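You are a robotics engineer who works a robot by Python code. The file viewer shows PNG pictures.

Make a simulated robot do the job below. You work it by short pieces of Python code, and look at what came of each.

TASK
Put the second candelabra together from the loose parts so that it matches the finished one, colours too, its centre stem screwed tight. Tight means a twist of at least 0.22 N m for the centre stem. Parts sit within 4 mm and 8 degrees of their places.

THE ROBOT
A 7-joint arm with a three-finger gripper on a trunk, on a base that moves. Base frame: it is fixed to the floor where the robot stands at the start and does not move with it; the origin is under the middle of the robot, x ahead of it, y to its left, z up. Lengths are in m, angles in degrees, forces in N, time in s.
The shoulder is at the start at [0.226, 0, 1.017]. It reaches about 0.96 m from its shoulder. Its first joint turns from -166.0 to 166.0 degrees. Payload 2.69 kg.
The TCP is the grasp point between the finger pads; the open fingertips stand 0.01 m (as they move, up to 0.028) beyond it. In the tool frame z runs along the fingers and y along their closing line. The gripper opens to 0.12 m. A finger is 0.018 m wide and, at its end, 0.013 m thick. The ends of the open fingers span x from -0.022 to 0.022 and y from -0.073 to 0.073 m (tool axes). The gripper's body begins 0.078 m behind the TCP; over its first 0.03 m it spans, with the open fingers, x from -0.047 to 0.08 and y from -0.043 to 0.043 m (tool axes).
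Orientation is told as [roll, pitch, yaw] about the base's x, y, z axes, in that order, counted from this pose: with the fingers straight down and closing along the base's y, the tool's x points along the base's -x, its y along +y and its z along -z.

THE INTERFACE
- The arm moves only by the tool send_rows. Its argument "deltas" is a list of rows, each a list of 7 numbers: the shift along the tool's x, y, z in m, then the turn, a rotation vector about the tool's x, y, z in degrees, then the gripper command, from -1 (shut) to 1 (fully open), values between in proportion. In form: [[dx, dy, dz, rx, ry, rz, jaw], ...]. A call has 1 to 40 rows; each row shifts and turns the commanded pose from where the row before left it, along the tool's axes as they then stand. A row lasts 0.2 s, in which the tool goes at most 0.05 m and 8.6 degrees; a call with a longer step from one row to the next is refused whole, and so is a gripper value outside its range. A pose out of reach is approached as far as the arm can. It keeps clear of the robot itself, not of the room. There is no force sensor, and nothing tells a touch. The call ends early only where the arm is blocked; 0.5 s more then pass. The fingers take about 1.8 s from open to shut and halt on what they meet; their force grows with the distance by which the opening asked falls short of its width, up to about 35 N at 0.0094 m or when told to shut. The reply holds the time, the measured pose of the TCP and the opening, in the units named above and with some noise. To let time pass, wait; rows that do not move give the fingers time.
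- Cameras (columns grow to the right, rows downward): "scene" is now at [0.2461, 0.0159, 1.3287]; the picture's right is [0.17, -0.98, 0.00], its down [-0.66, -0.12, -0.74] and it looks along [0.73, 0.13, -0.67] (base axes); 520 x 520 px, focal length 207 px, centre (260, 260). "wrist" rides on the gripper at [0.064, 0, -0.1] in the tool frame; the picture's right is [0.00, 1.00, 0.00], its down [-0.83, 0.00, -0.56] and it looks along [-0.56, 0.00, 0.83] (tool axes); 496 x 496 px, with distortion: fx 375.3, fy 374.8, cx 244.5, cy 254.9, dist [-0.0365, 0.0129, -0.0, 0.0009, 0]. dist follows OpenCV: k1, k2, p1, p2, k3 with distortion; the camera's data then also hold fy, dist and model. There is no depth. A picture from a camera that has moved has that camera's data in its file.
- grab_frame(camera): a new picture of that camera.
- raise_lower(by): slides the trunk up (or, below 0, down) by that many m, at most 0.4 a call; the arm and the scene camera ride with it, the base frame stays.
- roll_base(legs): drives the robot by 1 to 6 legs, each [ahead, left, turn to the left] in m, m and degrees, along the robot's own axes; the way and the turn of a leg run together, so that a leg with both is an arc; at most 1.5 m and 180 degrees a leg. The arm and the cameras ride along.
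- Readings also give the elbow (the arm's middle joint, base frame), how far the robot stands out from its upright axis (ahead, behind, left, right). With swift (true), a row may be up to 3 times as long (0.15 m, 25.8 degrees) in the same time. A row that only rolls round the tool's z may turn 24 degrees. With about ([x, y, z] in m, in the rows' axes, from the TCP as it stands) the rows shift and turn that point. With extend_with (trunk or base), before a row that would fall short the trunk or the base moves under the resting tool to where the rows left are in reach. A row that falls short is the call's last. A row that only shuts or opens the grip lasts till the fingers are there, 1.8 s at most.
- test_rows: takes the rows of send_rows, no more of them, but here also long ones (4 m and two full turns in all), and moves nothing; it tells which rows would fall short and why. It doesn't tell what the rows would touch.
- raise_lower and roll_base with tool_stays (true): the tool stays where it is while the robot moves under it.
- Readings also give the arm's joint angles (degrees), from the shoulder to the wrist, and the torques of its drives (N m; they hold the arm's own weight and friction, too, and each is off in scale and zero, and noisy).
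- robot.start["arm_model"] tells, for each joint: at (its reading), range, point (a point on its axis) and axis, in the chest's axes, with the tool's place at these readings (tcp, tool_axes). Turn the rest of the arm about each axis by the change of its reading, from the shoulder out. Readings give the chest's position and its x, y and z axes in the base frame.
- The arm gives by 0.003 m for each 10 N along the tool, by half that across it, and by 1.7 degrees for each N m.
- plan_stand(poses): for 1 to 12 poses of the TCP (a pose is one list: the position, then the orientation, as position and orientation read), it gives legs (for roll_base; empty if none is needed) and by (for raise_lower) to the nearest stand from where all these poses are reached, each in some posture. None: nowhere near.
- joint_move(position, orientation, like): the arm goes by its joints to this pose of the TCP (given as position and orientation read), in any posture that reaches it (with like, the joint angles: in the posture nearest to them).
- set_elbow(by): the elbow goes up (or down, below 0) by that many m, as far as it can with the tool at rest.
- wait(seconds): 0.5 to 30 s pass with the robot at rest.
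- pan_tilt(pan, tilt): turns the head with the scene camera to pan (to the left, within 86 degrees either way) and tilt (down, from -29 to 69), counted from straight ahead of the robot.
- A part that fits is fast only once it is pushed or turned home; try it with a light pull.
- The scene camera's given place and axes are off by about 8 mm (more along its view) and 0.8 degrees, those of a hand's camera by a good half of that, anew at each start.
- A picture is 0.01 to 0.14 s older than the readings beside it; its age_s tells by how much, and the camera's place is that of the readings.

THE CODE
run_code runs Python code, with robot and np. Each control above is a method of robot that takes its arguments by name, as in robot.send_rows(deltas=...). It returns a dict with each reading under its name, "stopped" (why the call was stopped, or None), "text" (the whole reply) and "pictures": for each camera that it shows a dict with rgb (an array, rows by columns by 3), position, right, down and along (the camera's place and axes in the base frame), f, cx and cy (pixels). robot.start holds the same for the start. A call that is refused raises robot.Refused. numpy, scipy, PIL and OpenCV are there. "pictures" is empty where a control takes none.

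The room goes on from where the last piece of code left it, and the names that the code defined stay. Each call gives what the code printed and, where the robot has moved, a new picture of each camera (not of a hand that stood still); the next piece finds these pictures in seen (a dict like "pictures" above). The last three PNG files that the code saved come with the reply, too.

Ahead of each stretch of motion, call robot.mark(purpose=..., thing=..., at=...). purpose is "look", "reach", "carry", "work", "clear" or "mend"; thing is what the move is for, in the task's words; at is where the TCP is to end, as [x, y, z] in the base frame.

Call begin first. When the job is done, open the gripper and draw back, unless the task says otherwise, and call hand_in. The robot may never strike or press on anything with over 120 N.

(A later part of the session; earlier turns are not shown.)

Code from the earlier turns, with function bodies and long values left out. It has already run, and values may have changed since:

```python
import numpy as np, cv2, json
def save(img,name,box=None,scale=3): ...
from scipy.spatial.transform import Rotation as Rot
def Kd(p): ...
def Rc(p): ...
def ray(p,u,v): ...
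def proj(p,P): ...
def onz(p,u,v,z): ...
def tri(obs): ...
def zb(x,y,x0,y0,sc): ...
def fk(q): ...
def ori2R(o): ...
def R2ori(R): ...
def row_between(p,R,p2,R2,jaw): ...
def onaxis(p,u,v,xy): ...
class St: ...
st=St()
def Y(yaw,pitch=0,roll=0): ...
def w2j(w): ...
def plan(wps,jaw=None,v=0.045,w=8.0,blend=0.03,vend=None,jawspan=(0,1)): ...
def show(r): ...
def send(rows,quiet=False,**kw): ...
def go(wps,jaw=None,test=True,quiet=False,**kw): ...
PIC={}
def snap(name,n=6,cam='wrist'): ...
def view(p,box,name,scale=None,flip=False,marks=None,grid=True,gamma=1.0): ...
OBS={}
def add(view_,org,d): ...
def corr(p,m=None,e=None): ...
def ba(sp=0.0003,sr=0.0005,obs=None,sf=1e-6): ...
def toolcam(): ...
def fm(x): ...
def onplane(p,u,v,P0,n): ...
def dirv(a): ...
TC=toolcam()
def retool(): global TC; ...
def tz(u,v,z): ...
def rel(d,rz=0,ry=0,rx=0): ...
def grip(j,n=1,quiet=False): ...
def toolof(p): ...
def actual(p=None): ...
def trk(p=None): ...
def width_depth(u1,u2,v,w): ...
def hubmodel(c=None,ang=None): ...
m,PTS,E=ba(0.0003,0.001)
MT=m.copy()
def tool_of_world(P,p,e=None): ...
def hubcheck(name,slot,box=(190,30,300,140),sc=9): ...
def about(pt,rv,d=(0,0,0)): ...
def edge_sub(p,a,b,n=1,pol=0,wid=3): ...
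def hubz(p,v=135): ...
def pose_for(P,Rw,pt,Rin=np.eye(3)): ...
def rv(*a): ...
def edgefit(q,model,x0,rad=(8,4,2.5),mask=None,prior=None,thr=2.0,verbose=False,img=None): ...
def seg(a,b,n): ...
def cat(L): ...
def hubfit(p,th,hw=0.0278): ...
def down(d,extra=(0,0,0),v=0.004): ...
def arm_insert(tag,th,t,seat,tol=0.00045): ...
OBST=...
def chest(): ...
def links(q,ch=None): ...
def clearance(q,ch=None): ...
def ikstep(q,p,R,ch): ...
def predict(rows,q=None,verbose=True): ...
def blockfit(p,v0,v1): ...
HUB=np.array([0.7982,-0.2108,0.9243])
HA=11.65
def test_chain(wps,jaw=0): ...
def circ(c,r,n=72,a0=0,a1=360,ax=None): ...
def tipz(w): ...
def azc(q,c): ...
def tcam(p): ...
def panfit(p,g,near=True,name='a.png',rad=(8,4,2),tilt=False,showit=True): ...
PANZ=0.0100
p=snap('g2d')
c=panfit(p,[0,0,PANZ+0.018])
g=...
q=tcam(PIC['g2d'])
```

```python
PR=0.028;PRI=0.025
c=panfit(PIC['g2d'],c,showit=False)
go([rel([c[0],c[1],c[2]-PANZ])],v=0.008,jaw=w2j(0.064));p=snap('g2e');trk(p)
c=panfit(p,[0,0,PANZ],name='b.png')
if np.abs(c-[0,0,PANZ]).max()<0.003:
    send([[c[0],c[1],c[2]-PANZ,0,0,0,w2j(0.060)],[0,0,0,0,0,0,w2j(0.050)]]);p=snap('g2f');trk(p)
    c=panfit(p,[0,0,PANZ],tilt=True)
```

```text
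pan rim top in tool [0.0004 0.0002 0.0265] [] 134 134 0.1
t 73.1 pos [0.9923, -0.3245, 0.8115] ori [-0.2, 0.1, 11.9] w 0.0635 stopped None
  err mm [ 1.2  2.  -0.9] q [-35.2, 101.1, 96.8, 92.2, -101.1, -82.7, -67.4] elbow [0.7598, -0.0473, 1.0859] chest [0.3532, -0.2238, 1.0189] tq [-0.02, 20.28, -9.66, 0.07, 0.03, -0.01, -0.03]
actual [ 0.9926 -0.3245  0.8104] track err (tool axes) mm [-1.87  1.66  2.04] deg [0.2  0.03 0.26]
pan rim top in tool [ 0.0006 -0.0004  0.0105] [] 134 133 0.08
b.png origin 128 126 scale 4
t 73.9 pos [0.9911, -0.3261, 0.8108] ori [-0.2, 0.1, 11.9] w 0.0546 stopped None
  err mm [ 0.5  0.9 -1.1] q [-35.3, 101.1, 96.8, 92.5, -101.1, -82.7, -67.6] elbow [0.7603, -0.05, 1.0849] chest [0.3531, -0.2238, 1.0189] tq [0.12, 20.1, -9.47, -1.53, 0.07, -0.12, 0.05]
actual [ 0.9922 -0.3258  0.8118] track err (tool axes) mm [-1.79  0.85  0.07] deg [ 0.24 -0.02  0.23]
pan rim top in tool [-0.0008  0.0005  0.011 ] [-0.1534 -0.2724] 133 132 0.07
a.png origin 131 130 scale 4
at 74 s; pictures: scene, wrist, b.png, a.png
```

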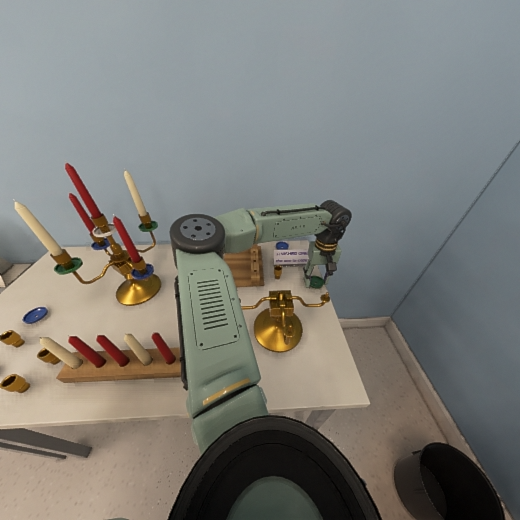

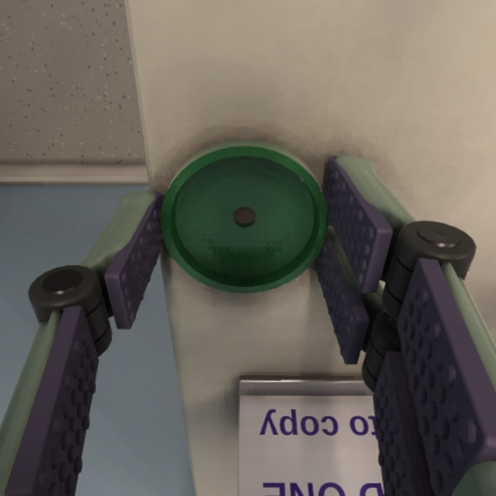

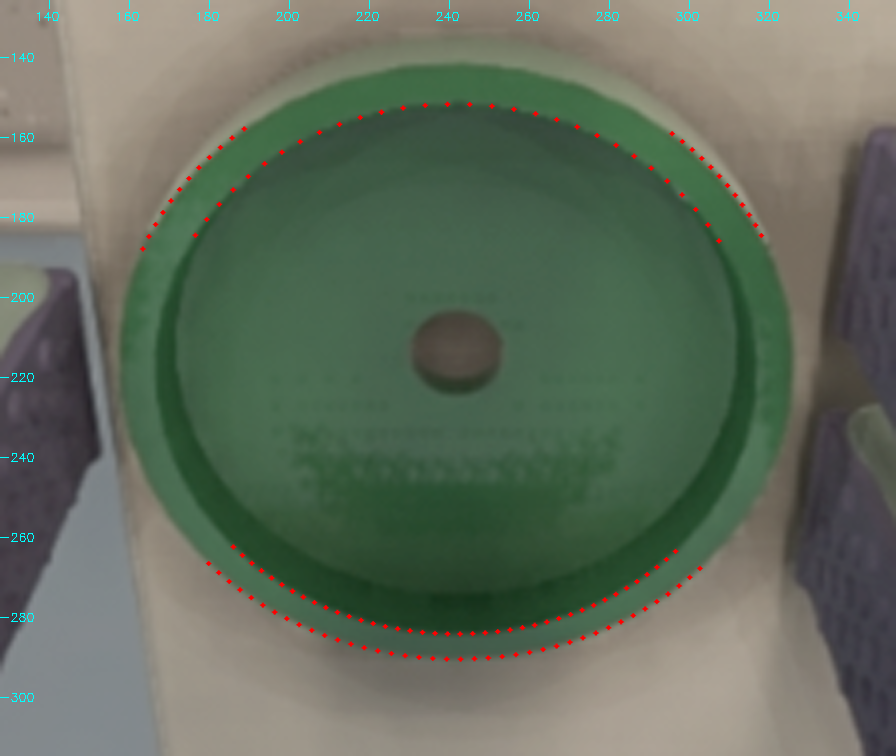

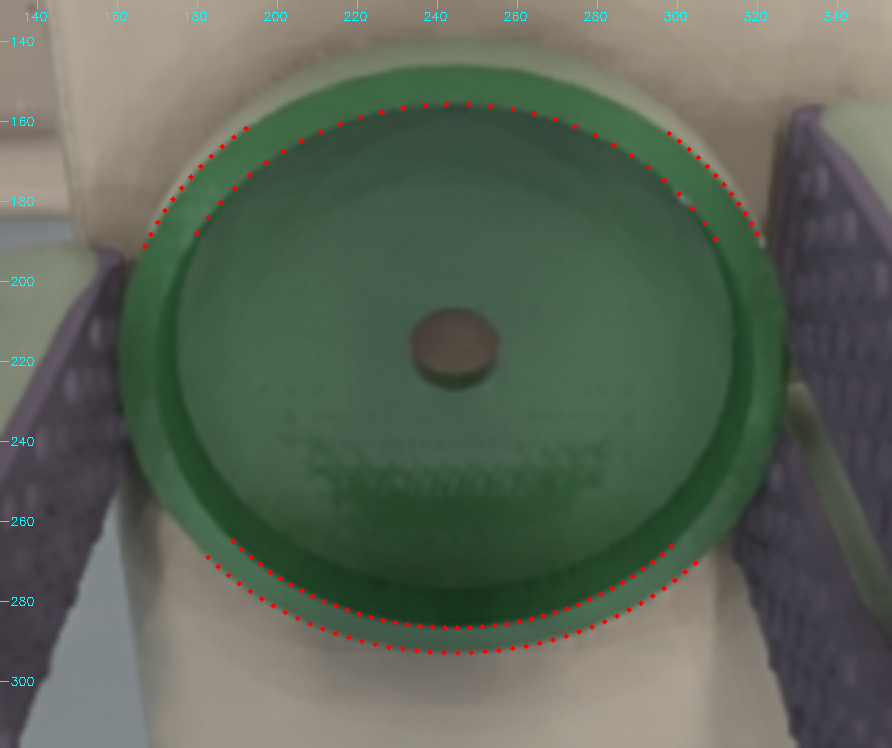

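```python
def safego(wps,minc=0.02,skip=(),**kw):
    rows=plan(wps,**{k:v for k,v in kw.items() if k!='quiet'})
    q=np.array(st.last['joint angles']);p,R=st.p.copy(),st.R.copy();worst={};ch=chest()
    for k,d in enumerate(rows):
        p=p+R@np.array(d[:3]);R=R@Rot.from_rotvec(d[3:6],degrees=True).as_matrix();q=ikstep(q,p,R,ch)
        for c,nm,ob in clearance(q)[:6]:
            if (nm,ob) in skip or nm in skip: continue
            if c<worst.get((nm,ob),(1,))[0]: worst[(nm,ob)]=(round(c,3),k)
    w=sorted((v,k) for k,v in worst.items())[:3]
    print('pred q',q.round(0),'elbow',(fk(q)[2][3]+ch).round(3),'clear',w)
    if w and w[0][0][0]<minc: raise Exception('too close')
    return go(wps,**kw)
ft=HUB-0.113*dirv(HA)
robot.mark(purpose='carry',thing='green pan',at=[ft[0],ft[1],0.988])
h=ft+0.046*dirv(HA);h[2]=1.025
safego([(st.p+[-0.003,0,0.07],None,0.03),([0.90,-0.30,1.02],Y(12)),(h,Y(HA))],blend=0.05,skip=('hand',))
p=snap('g2g');trk(p);c=panfit(p,c,tilt=True,showit=False)
save(p['rgb'],'a.png',None,2)
```

```text
pred q [ -76.  113.   54.  130. -131.  -99.  -77.] elbow [0.559 0.083 1.179] clear [((0.069, 0), ('elbow', 'left')), ((0.087, 0), ('upper', 'front')), ((0.097, 0), ('fore', 'stud'))]
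t 76.6 pos [0.7334, -0.2216, 1.0248] ori [-0.2, 0.1, 11.9] w 0.0546 stopped None
  err mm [ 0.8  2.7 -0.2] q [-74.1, 110.1, 53.5, 129.6, -129.6, -102.1, -78.4] elbow [0.5684, 0.086, 1.1624] chest [0.3529, -0.2239, 1.0171] tq [0.44, 12.09, -6.4, -4.69, -0.12, -0.14, 0.1]
actual [ 0.7344 -0.2213  1.0243] track err (tool axes) mm [-2.38  2.59  0.66] deg [ 0.25  0.05 -0.06]
pan rim top in tool [-0.0008  0.0005  0.0109] [-0.1564 -0.2034] 132 130 0.06
at 77 s; pictures: scene, wrist, a.png
```

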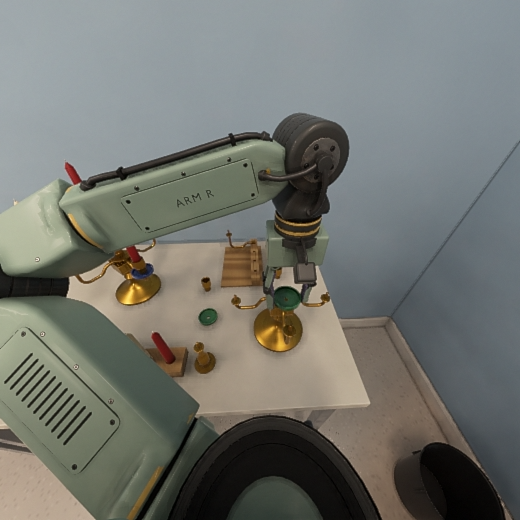

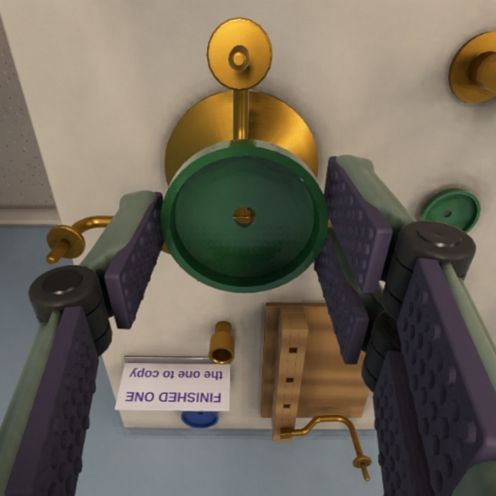

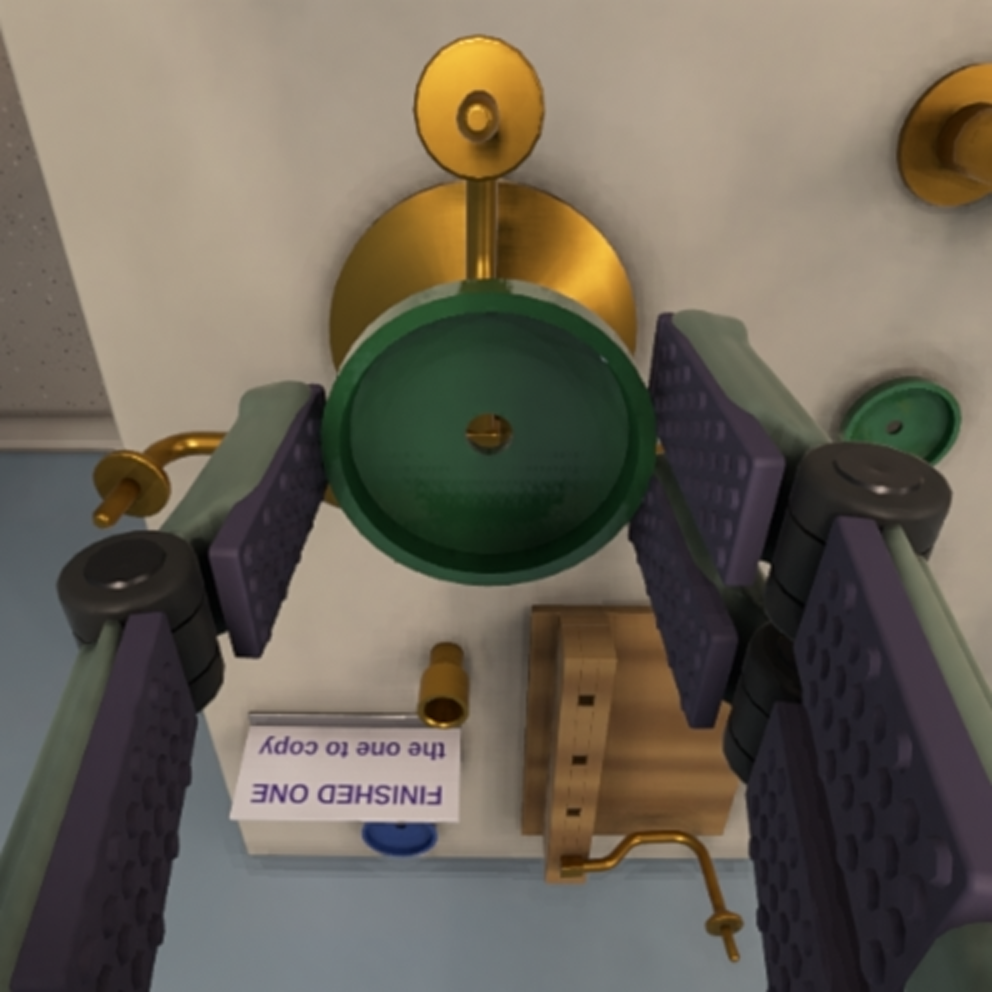

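```python
q=tcam(p);a,R=actual(p)
z=a[2]-0.9685;g=tz(239.6,53.5,z)
xc,inf=edgefit(q,lambda x:circ([x[0],x[1],z],x[2],60),[g[0],g[1],0.012],rad=(4,2,1.5));print('collar',xc*1e3,z,inf['med'])
xc2,inf=edgefit(q,lambda x:circ(x,0.012,60),[g[0],g[1],z],rad=(4,2,1.5));print('collar R=12',xc2*1e3,inf['med'])
for dz in(0.020,0.022,0.024):
    g=tz(239.2,58.7,z-dz)
    xp,i2=edgefit(q,lambda x:circ([x[0],x[1],z-dz],x[2],30),[g[0],g[1],0.002],rad=(2,1.5));print('peg top',dz,xp*1e3,i2['med'])
view(p,(195,5,285,100),'a.png',10,gamma=0.8,marks=[(inf['uv'],(255,0,0)),(i2['uv'],(0,0,255))])
view(PIC['g2g'],(35,210,105,275),'b.png',12,gamma=0.8)
```

```text
collar [46.9972 -1.5265 11.7046] 0.05584244301157104 0.1774964579739352
collar R=12 [46.6218 -1.5618 59.7514] 0.17749651894688773
peg top 0.02 [47.9298 -1.912   1.8318] 0.18283814803436305
peg top 0.022 [48.1365 -1.8855  1.8046] 0.18293825927366958
peg top 0.024 [48.3437 -1.8579  1.7777] 0.18341631642273645
a.png origin 195 5 scale 10
b.png origin 35 210 scale 12
at 77 s; pictures: a.png, b.png
```

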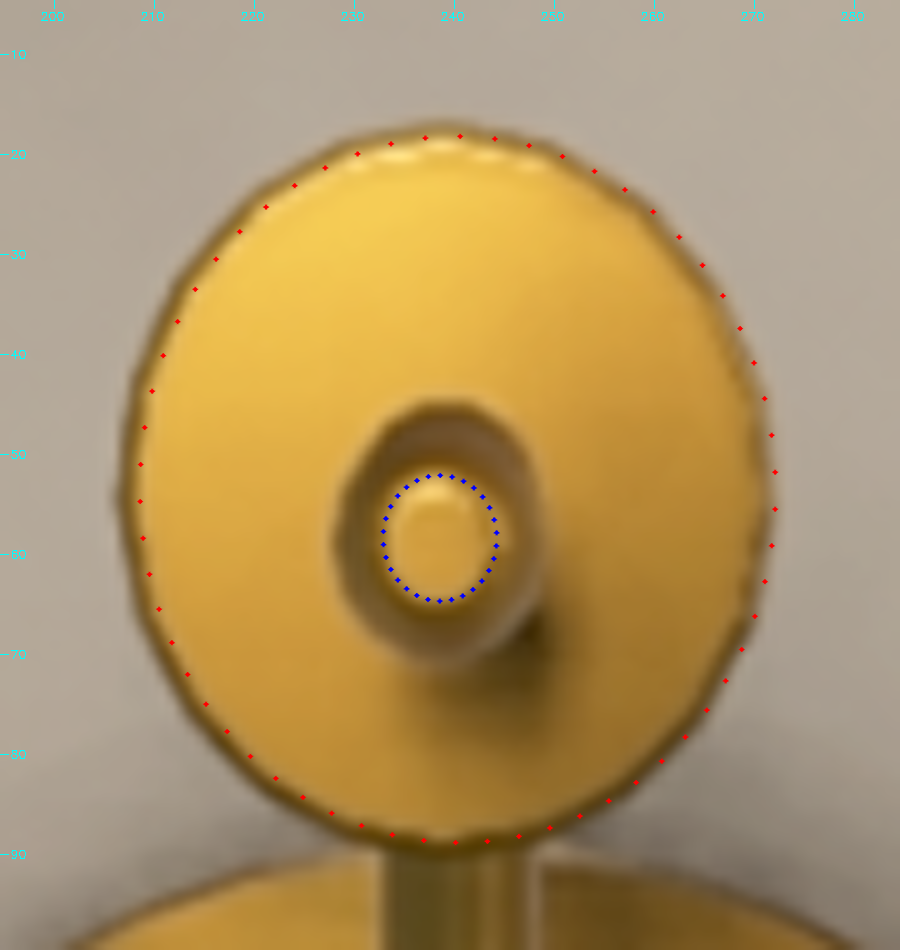

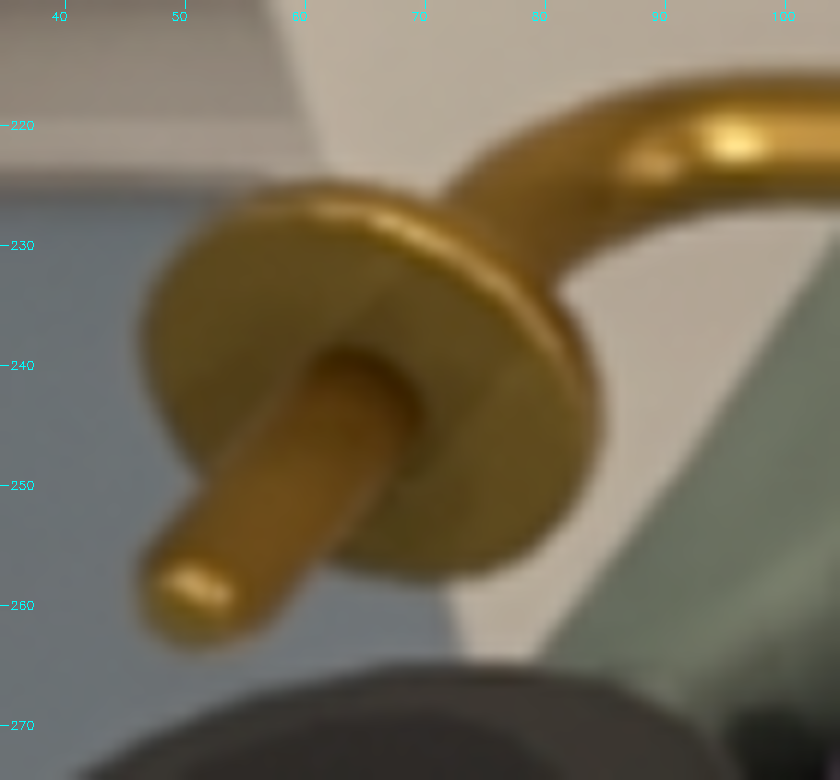

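```python
def world_of_tool(t,p):
    a,R=actual(p);return a+R@np.array(t)
PEG=world_of_tool([0.0481,-0.0019,0.0338],p);COL=world_of_tool([0.0471,-0.0017,0.0557],p);print(PEG,COL)
HOLE=c+[0,0,0.009]
d=np.array([0.0481,-0.0019,0.0338])-HOLE
go([rel([d[0],d[1],d[2]-0.008]),(*rel([d[0],d[1],d[2]-0.002]),0.005)],v=0.025,blend=0.004)
p=snap('g2h');trk(p);print('peg in tool',tool_of_world(PEG,p),'hole',HOLE)
t=tool_of_world(PEG,p)
view(p,(220,190,270,240),'a.png',18,gamma=0.7,marks=[(proj(TC,circ(t,0.0018,20)[0]),(255,0,0)),(proj(TC,circ([HOLE[0],HOLE[1],t[2]],0.0018,20)[0]),(0,0,255))])
```

```text
[ 0.6877 -0.2331  0.9906] [ 0.6886 -0.2328  0.9687]
t 77.8 pos [0.6856, -0.2351, 1.0102] ori [-0.2, 0.1, 11.9] w 0.0546 stopped None
  err mm [ 0.4  1.4 -2.9] q [-76.4, 109.5, 48.8, 137.4, -134.0, -99.9, -84.3] elbow [0.5546, 0.0938, 1.1574] chest [0.3528, -0.2238, 1.0171] tq [0.26, 10.9, -5.72, -5.17, 0.09, 0.01, 0.0]
actual [ 0.6882 -0.2353  1.0117] track err (tool axes) mm [-3.16  0.55  1.43] deg [ 0.22 -0.   -0.05]
peg in tool [0.     0.0024 0.0211] hole [-0.0008  0.0005  0.0199]
a.png origin 220 190 scale 18
at 78 s; pictures: scene, wrist, a.png
```

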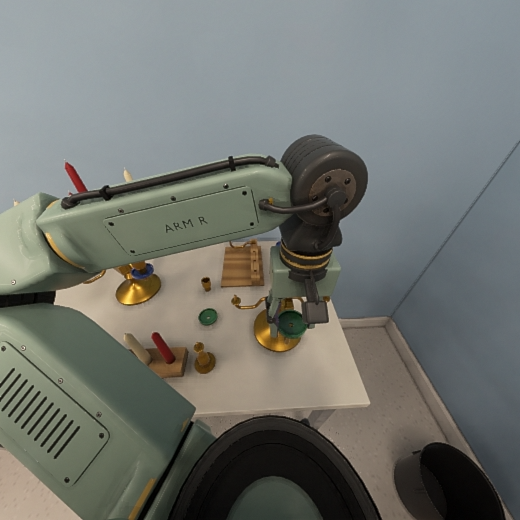

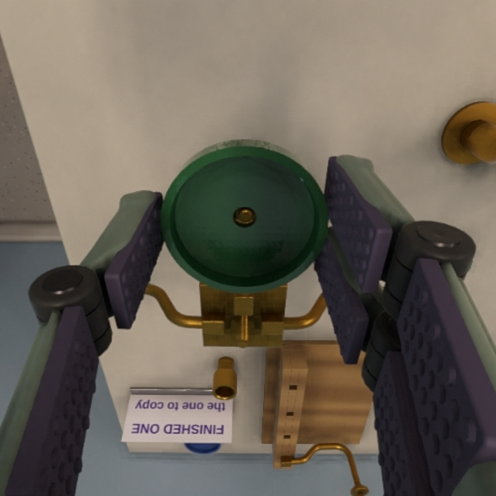

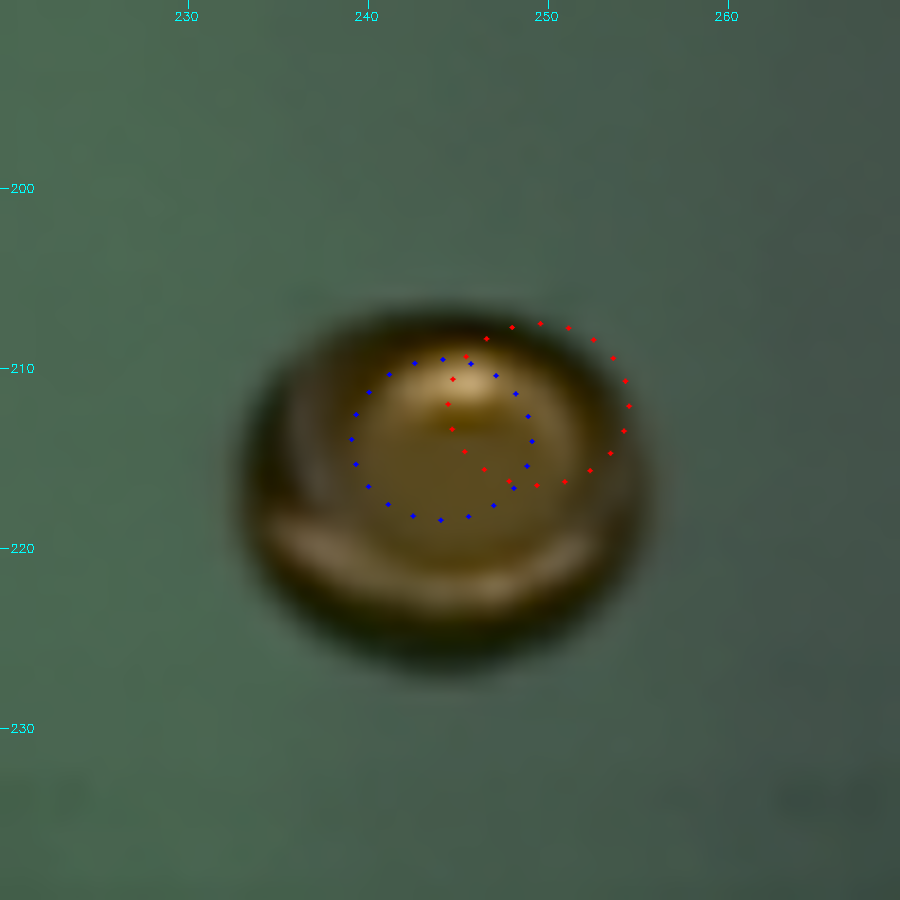

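```python
go([(*rel([-0.0005,0.0005,0.005]),0.003),(*rel([-0.0013,0.0006,0.0222]),0.006)],blend=0.001)
p=snap('g2i');trk(p);print('collar in tool',tool_of_world(COL,p));c2=panfit(p,c,tilt=True)
```

```text
t 79.3 pos [0.6864, -0.2351, 0.9927] ori [-0.3, -0.1, 11.6] w 0.0546 stopped None
  err mm [0.1 0.6 1.8] q [-76.9, 108.7, 51.2, 139.6, -131.8, -97.8, -84.2] elbow [0.5561, 0.0968, 1.1542] chest [0.3525, -0.2239, 1.0172] tq [0.05, 11.88, -4.68, -3.98, 0.13, -0.32, -0.01]
actual [ 0.6878 -0.2352  0.9919] track err (tool axes) mm [-1.51  0.17 -1.  ] deg [ 0.27 -0.11 -0.04]
collar in tool [-0.0013  0.0023  0.0232]
pan rim top in tool [-0.0007  0.0005  0.0132] [0.3682 1.7932] 81 72 0.16
a.png origin 132 128 scale 4
at 79 s; pictures: scene, wrist, a.png
```

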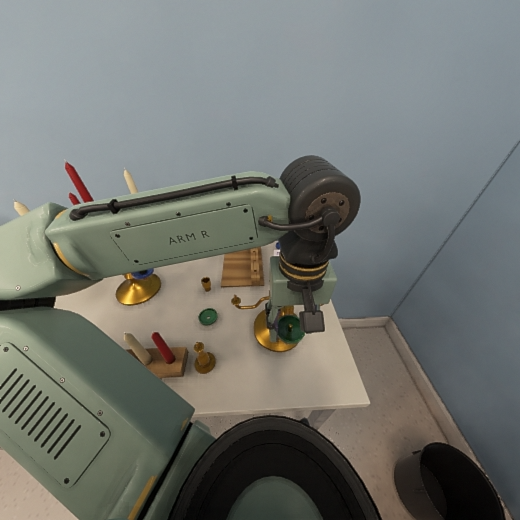

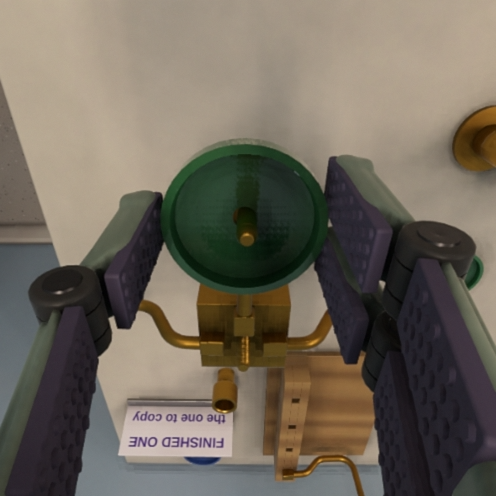

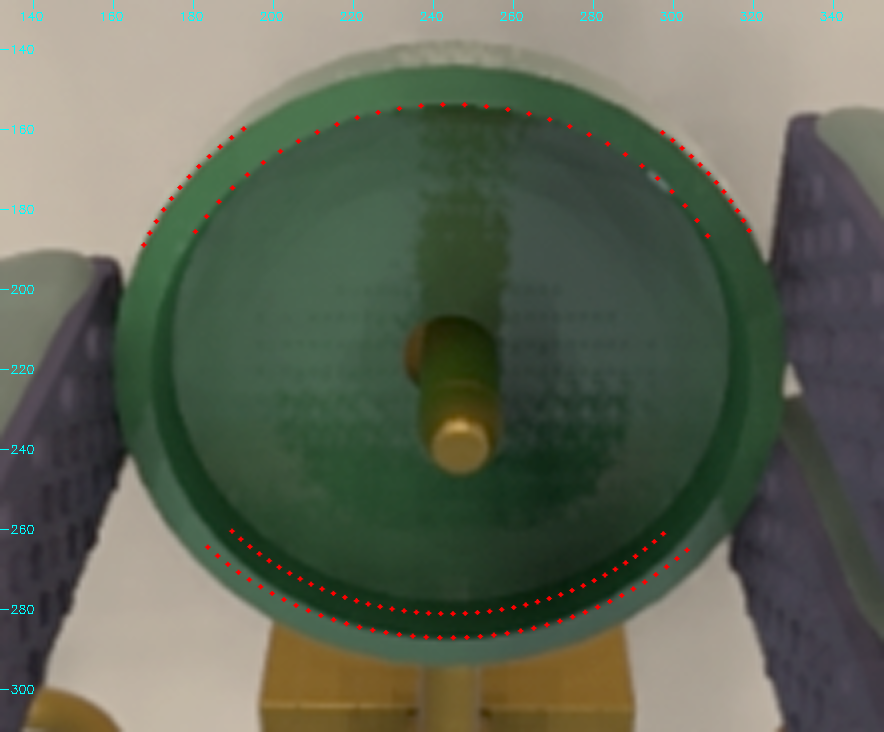

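```python
robot.mark(purpose='clear',thing='green pan',at=list(st.p+[0.02,0,0.06]))
send([[0,0,-0.002,0,0,0,w2j(0.068)]],quiet=True)
go([(st.p+[0,0,0.035],None,0.02),(st.p+[0.06,0.005,0.05],None)],blend=0.012);p=snap('g2j');trk(p)
OBST['frontpan']=(PEG[:2],0.79,0.982,0.028)
save(p['rgb'],'a.png',None,2)
b1=PTS['blue1']
def simulate(wps,dbase=(0,0,0),q=None,**kw):
    keep=(st.p.copy(),st.last);st.p=st.p+dbase;st.last=dict(st.last);st.last['chest position']=list(chest()+dbase)
    try: return predict(plan(wps,**kw),q)
    finally: st.p,st.last=keep
wps=[([1.0,-0.21,1.02],Y(12)),([b1[0]-0.02,b1[1],0.93],Y(12)),([b1[0],b1[1],0.83],Y(12)),([b1[0],b1[1],0.81],Y(12))]
for db in([0.05,0,0],[0.065,0,0],[0.065,0,0.019],[0.065,0.02,0.019],[0.08,0.02,0.019]): print(db,end=' ');simulate(wps,np.array(db))
```

```text
t 81.5 pos [0.7462, -0.2286, 1.0428] ori [-0.2, 0.2, 11.7] w 0.0679 stopped None
  err mm [-0.1  2.1 -0.1] q [-71.8, 112.3, 53.6, 125.4, -130.4, -103.1, -77.5] elbow [0.582, 0.0765, 1.1737] chest [0.3527, -0.2239, 1.0171] tq [-0.55, 12.03, -7.25, -3.66, 0.08, 0.02, 0.02]
actual [ 0.7467 -0.2285  1.0419] track err (tool axes) mm [-0.83  2.08  1.01] deg [0.21 0.16 0.12]
[0.05, 0, 0] pred q [-29.  94.  93.  52. -95. -90. -35.] elbow [ 0.834 -0.082  1.041] min clear [((0.023, 12), ('elbow', 'left')), ((0.024, 12), ('upper', 'frontpan')), ((0.033, 12), ('upper', 'front')), ((0.081, 4), ('elbow', 'M_FR'))]
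[0.065, 0, 0] pred q [-32.  94.  93.  59. -95. -90. -38.] elbow [ 0.841 -0.063  1.043] min clear [((0.024, 11), ('upper', 'frontpan')), ((0.031, 11), ('elbow', 'left')), ((0.033, 11), ('upper', 'front')), ((0.072, 4), ('elbow', 'M_FR'))]
[0.065, 0, 0.019] pred q [-32.  93.  94.  59. -94. -88. -39.] elbow [ 0.841 -0.063  1.052] min clear [((0.033, 12), ('upper', 'frontpan')), ((0.04, 12), ('elbow', 'left')), ((0.04, 12), ('upper', 'front')), ((0.071, 5), ('elbow', 'M_FR'))]
[0.065, 0.02, 0.019] pred q [-30.  93.  94.  59. -95. -88. -40.] elbow [ 0.845 -0.052  1.055] min clear [((0.044, 11), ('upper', 'frontpan')), ((0.047, 11), ('elbow', 'left')), ((0.051, 11), ('upper', 'left')), ((0.054, 10), ('upper', 'front'))]
[0.08, 0.02, 0.019] pred q [-33.  94.  94.  65. -95. -88. -43.] elbow [ 0.852 -0.036  1.057] min clear [((0.042, 11), ('upper', 'frontpan')), ((0.05, 11), ('upper', 'front')), ((0.053, 11), ('upper', 'left')), ((0.054, 5), ('elbow', 'M_FR'))]
at 81 s; pictures: scene, wrist, a.png
```

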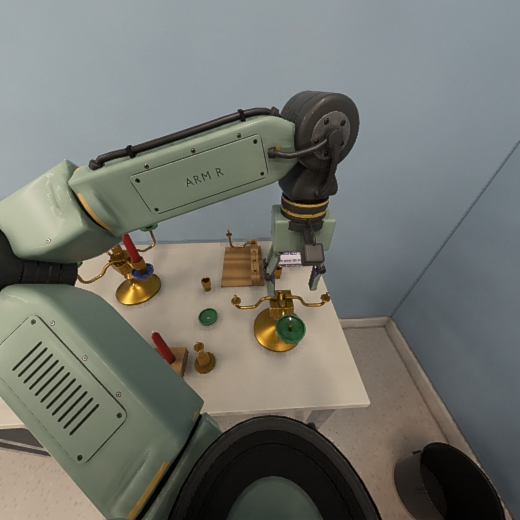

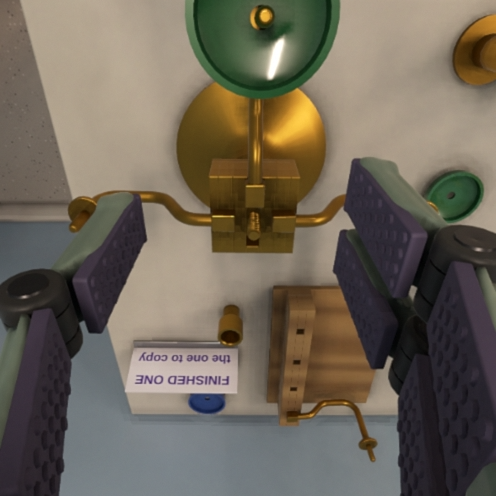

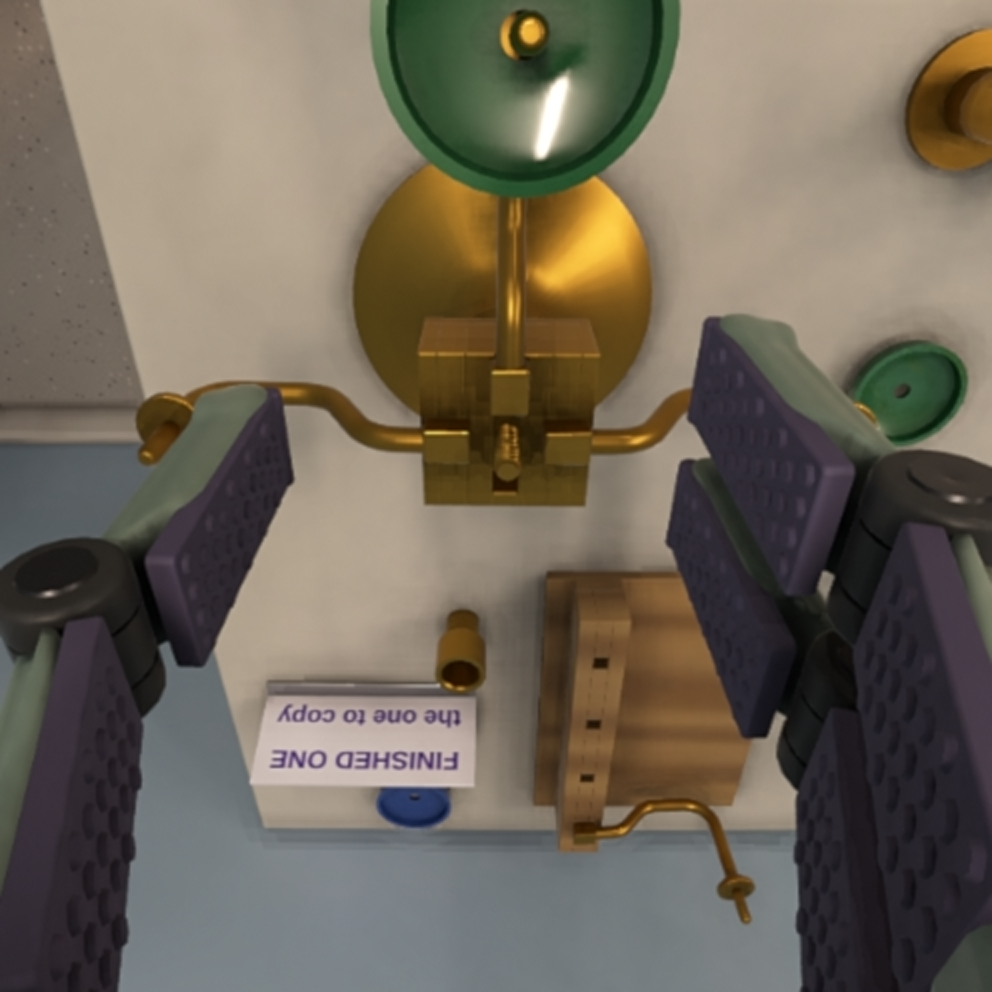

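```python
def bodymove(fn,**kw):
    a0,R0_=actual();r=fn(**kw);st.last=r;a1,R1=actual()
    yaw=Rot.from_matrix(R1@R0_.T).as_rotvec()[2];print('moved',a1-a0,np.degrees(yaw),r['stopped'],r['robot x, y, heading'],r['chest position'],r['trunk travel left (down, up)'])
    return r,a1-a0,yaw
robot.mark(purpose='reach',thing='blue pan',at=[b1[0],b1[1],0.811])
ch0=chest()
r,d,yaw=bodymove(robot.roll_base,legs=[[0.065,0.02,0]]);print(r['chest axes'],chest()-ch0)
r2,d2,_=bodymove(robot.raise_lower,by=0.019)
st.p=st.p+[*(chest()-ch0)[:2],0.019]
trk()
```

```text
moved [ 0.0648  0.0194 -0.0004] 0.2544991500257217 None [0.2904, -0.2074, 0.1] [0.4151, -0.205, 1.0174] [-0.594, 0.019]
[[1.0, -0.0001, -0.0004], [0.0001, 1.0, -0.0001], [0.0004, 0.0001, 1.0]] [0.0624 0.0189 0.0003]
moved [0.0006 0.0014 0.0195] -0.08079942611032143 None [0.2908, -0.2073, 0.1] [0.416, -0.204, 1.0363] [-0.613, 0.0]
actual [ 0.8121 -0.2077  1.061 ] track err (tool axes) mm [-3.04  2.52  0.96] deg [ 0.32 -0.06 -0.06]
at 84 s; pictures: scene, wrist
```

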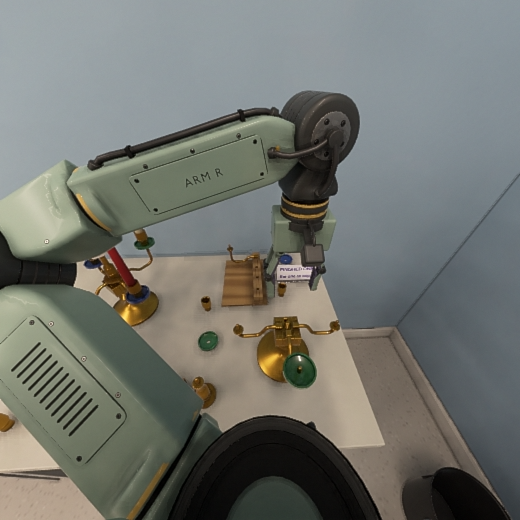

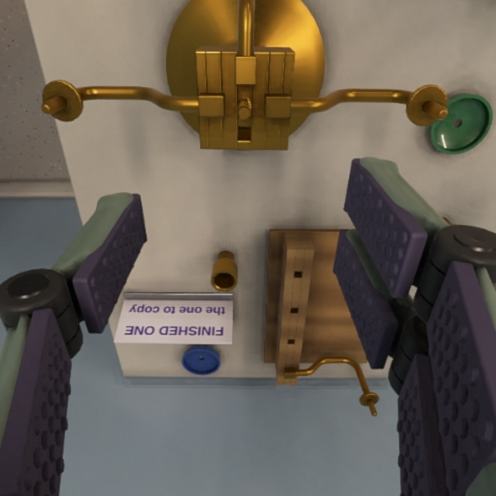

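```python
st.p=st.p+[0.0015,0.0005,0]
p=snap('v1')
U=dirv(12.7)
q=corr(PIC['w2'],MT,E['w2'])
print('table back corner',PTS['tBR'],PTS['tBR']@U,'blue',b1@U)
for uv in((100,250),(160,239),(235,226)): P=onz(q,*uv,0.0);print('skirting foot',P,P@U)
for uv in((100,265),(160,254),(240,240)): P=onz(q,*uv,0.08);print('skirting top',P,P@U)
view(PIC['w2'],(60,200,280,290),'a.png',5)
view(p,(30,70,100,135),'b.png',12);view(p,(395,75,465,140),'c.png',12)
```

```text
table back corner [ 1.2561 -0.3013  0.7857] 1.1590957207741872 blue 1.1078642237544645
skirting foot [ 1.4051 -0.9223  0.    ] 1.1679142970336995
skirting foot [ 1.3545 -0.6916  0.    ] 1.1693518718860876
skirting foot [ 1.2973 -0.4176  0.    ] 1.173712963561397
skirting top [ 1.4168 -0.899   0.08  ] 1.1845061003284783
skirting top [ 1.367 -0.678  0.08 ] 1.1845031871174492
skirting top [ 1.3066 -0.399   0.08  ] 1.1868983512732765
a.png origin 60 200 scale 5
b.png origin 30 70 scale 12
c.png origin 395 75 scale 12
at 84 s; pictures: a.png, b.png, c.png
```

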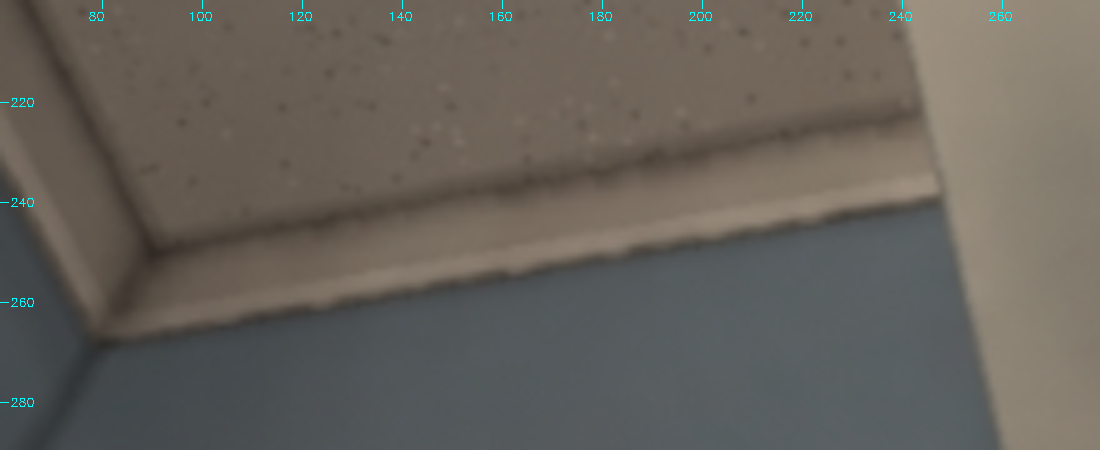

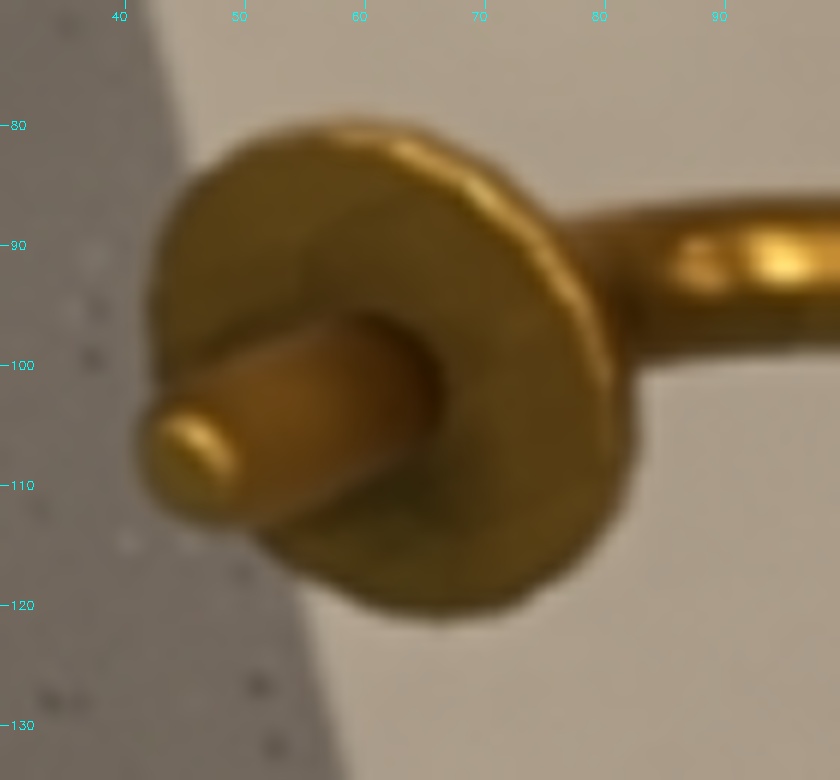

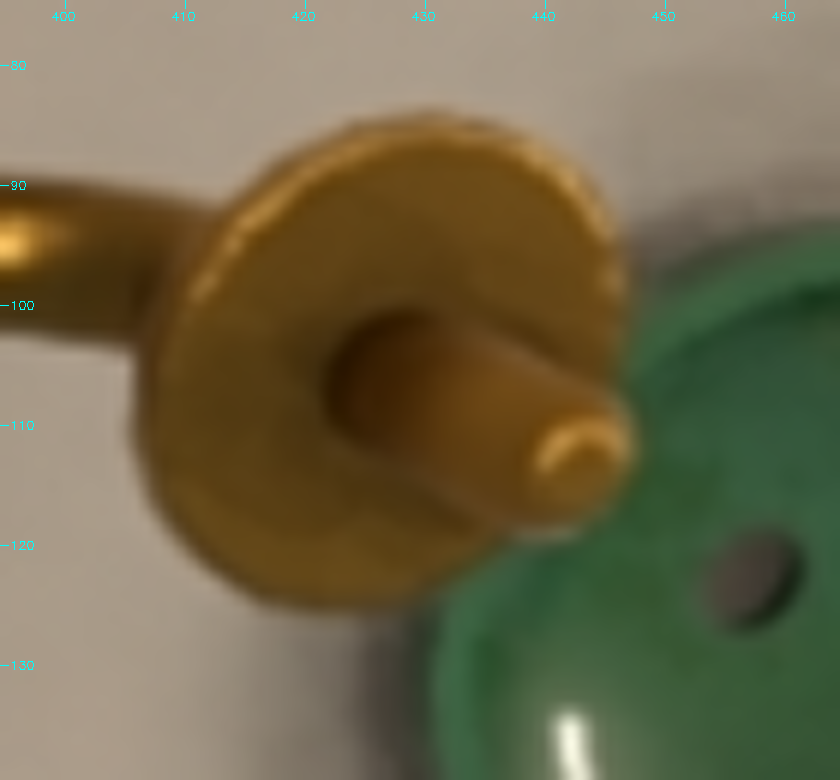

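```python
add('v1',(30,70,12),{'cR':(385,378),'pR':(186,465)});add('v1',(395,75,12),{'cL':(385,385),'pL':(588,470)})
add('g2g',(35,210,12),{'cR':(362,392),'pR':(193,605)})
for k in('cR','pR'): print(k,*tri([(corr(PIC[v]),*uv) for v,uv in OBS[k].items()]))
wps=[([1.0,-0.203,1.02],Y(12.7)),([b1[0]-0.012,b1[1]-0.002,0.93],Y(12.7)),([b1[0]-0.001,b1[1]-0.001,0.836],Y(12.7),0.025)]
safego(wps,blend=0.04,skip=('hand',));p=snap('b1a');trk(p)
c=panfit(p,tool_of_world([b1[0],b1[1],0.801],p),rad=(10,5,2))
```

```text
cR [ 0.8224 -0.3205  0.9197] [array([-0.2, -0. ]), array([ 0.2, -0. ])]
pR [ 0.8223 -0.321   0.9404] [array([0.4, 0. ]), array([-0.4,  0. ])]
pred q [-30.  95.  93.  58. -96. -90. -41.] elbow [ 0.844 -0.054  1.068] clear [((0.047, 13), ('upper', 'frontpan')), ((0.055, 13), ('upper', 'front')), ((0.056, 13), ('elbow', 'left'))]
t 86.8 pos [1.1761, -0.1893, 0.8356] ori [-0.2, -0.1, 12.6] w 0.0679 stopped None
  err mm [-1.8  3.4 -0.4] q [-30.7, 95.6, 93.3, 59.0, -96.6, -89.9, -40.8] elbow [0.8402, -0.0505, 1.0625] chest [0.4164, -0.2048, 1.0336] tq [-0.06, 23.95, -8.2, -0.4, 0.09, 0.02, 0.07]
actual [ 1.178  -0.1903  0.8359] track err (tool axes) mm [-0.64  2.41  0.09] deg [ 0.22 -0.19  0.06]
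pan rim top in tool [-0.0013 -0.0019  0.0353] [] 134 134 0.08
a.png origin 136 109 scale 4
at 87 s; pictures: scene, wrist, a.png
```

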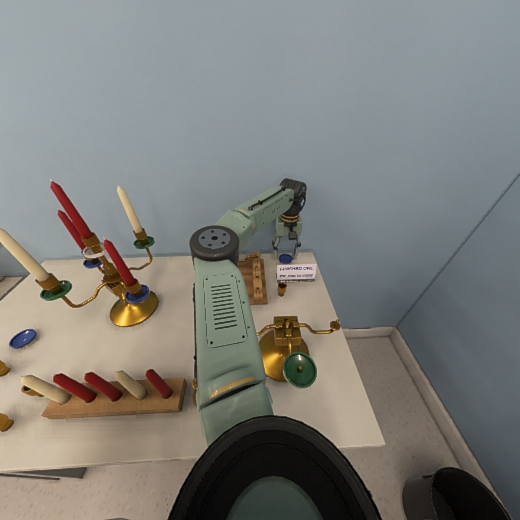

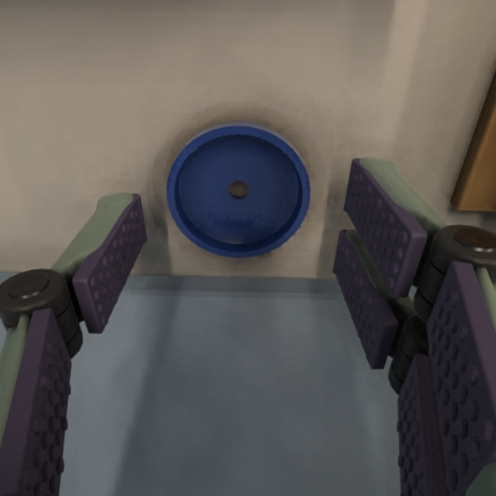

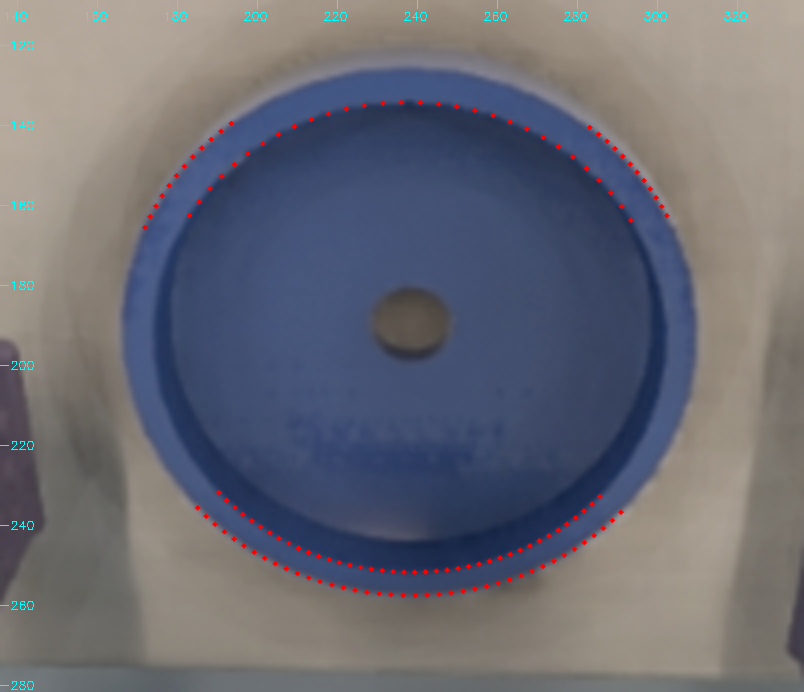

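```python
def pan_pick(tag,c):
    go([rel([c[0],c[1],c[2]-PANZ])],v=0.009,jaw=w2j(0.064));p=snap(tag+'e');trk(p)
    c=panfit(p,[0,0,PANZ],name='b.png',rad=(10,5))
    if np.abs(c-[0,0,PANZ]).max()>0.004 or LASTFIT['inl']<90: raise Exception('pan not where expected')
    send([[c[0],c[1],c[2]-PANZ,0,0,0,w2j(0.060)],[0,0,0,0,0,0,w2j(0.050)]]);p=snap(tag+'f')
    c=panfit(p,[0,0,PANZ],tilt=True,name='b.png')
    if not 0.052<st.last['width']<0.058 or LASTFIT['inl']<90: raise Exception('bad grip')
    return c
LASTFIT={}
_ef=edgefit
def edgefit(*a,**k):
    x,inf=_ef(*a,**k);LASTFIT.update(inf);return x,inf
c=pan_pick('b1',c)
PR_=np.array([0.8223,-0.321,0.9415])
robot.mark(purpose='carry',thing='blue pan',at=[PR_[0],PR_[1],0.94])
h=PR_+0.046*dirv(HA)+[0,0,0.035]
safego([(st.p+[-0.004,0,0.085],None,0.035),([1.08,-0.22,0.965],Y(12)),(h,Y(HA))],blend=0.04,skip=('hand',))
p=snap('b1g');trk(p);c=panfit(p,c,tilt=True,showit=False)
def pegfit(p,colz,guess,name='a.png'):
    q=tcam(p);a,R=actual(p);z=a[2]-colz;g=tool_of_world([guess[0],guess[1],colz],p)
    xc,inf=edgefit(q,lambda x:circ([x[0],x[1],z],0.0118,60),g[:2],rad=(14,7,3,2))
    xc,inf=edgefit(q,lambda x:circ([x[0],x[1],z],x[2],60),[*xc,0.0118],rad=(2,1.5))
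    zp=z-0.022
    xp,i2=edgefit(q,lambda x:circ([x[0],x[1],zp],0.0019,30),xc[:2],rad=(5,3,1.5))
    print('collar',xc*1e3,'z',z,inf['inl'],'peg top',xp*1e3,zp,i2['inl'])
    u=inf['uv'];b=[int(max(0,u[:,0].min()-15)),int(max(0,u[:,1].min()-15)),int(min(496,u[:,0].max()+15)),int(min(496,u[:,1].max()+15))]
    view(p,b,name,8,gamma=0.8,marks=[(inf['uv'],(255,0,0)),(i2['uv'],(0,0,255))])
    return np.r_[xc[:2],z],np.r_[xp,zp]
col,peg=pegfit(p,0.9205,PR_)
```

```text
t 88.0 pos [1.1767, -0.1924, 0.8108] ori [-0.2, -0.1, 12.6] w 0.0639 stopped None
  err mm [-2.8  1.9  0.1] q [-30.6, 93.4, 93.8, 59.2, -95.0, -88.3, -41.2] elbow [0.8458, -0.0506, 1.0543] chest [0.4164, -0.2049, 1.0336] tq [0.66, 24.9, -7.81, -0.16, 0.1, -0.02, 0.0]
actual [ 1.1783 -0.1927  0.8109] track err (tool axes) mm [ 0.83  1.85 -0.23] deg [ 0.28 -0.04 -0.02]
pan rim top in tool [-0.0016  0.0007  0.0103] [] 134 134 0.08
b.png origin 132 133 scale 4
t 88.6 pos [1.1793, -0.1916, 0.8096] ori [-0.2, -0.1, 12.6] w 0.0551 stopped None
  err mm [-1.6  1.7 -0.8] q [-30.3, 93.2, 93.8, 58.5, -94.9, -88.2, -40.7] elbow [0.8429, -0.0523, 1.0513] chest [0.4164, -0.2049, 1.0336] tq [0.45, 24.54, -8.15, 0.44, 0.03, -0.02, 0.03]
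pan rim top in tool [0.0004 0.     0.0092] [-0.2147 -0.1574] 134 134 0.08
b.png origin 128 128 scale 4
pred q [ -50.  111.   71.  123. -118.  -94.  -88.] elbow [0.754 0.03  1.173] clear [((0.043, 0), ('upper', 'frontpan')), ((0.05, 0), ('elbow', 'left')), ((0.051, 0), ('upper', 'front'))]
t 91.5 pos [0.8662, -0.3097, 0.9754] ori [0.1, -0.2, 11.8] w 0.0551 stopped None
  err mm [-1.2  2.  -1.1] q [-50.5, 110.7, 71.3, 123.3, -117.2, -93.2, -88.8] elbow [0.7533, 0.0318, 1.1745] chest [0.4165, -0.2034, 1.0356] tq [0.61, 13.45, -8.05, -3.18, -0.09, -0.16, 0.08]
actual [ 0.8679 -0.3101  0.9754] track err (tool axes) mm [-0.87  1.45  1.1 ] deg [-0.01 -0.26 -0.11]
pan rim top in tool [0.0006 0.0001 0.0087] [-0.1845  0.2918] 132 132 0.06
collar [47.5399  0.1362 12.0843] z 0.054895670445764044 55 peg top [48.0619 -0.4708] 0.032895670445764046 24
a.png origin 196 0 scale 8
at 91 s; pictures: scene, wrist, b.png, a.png
```

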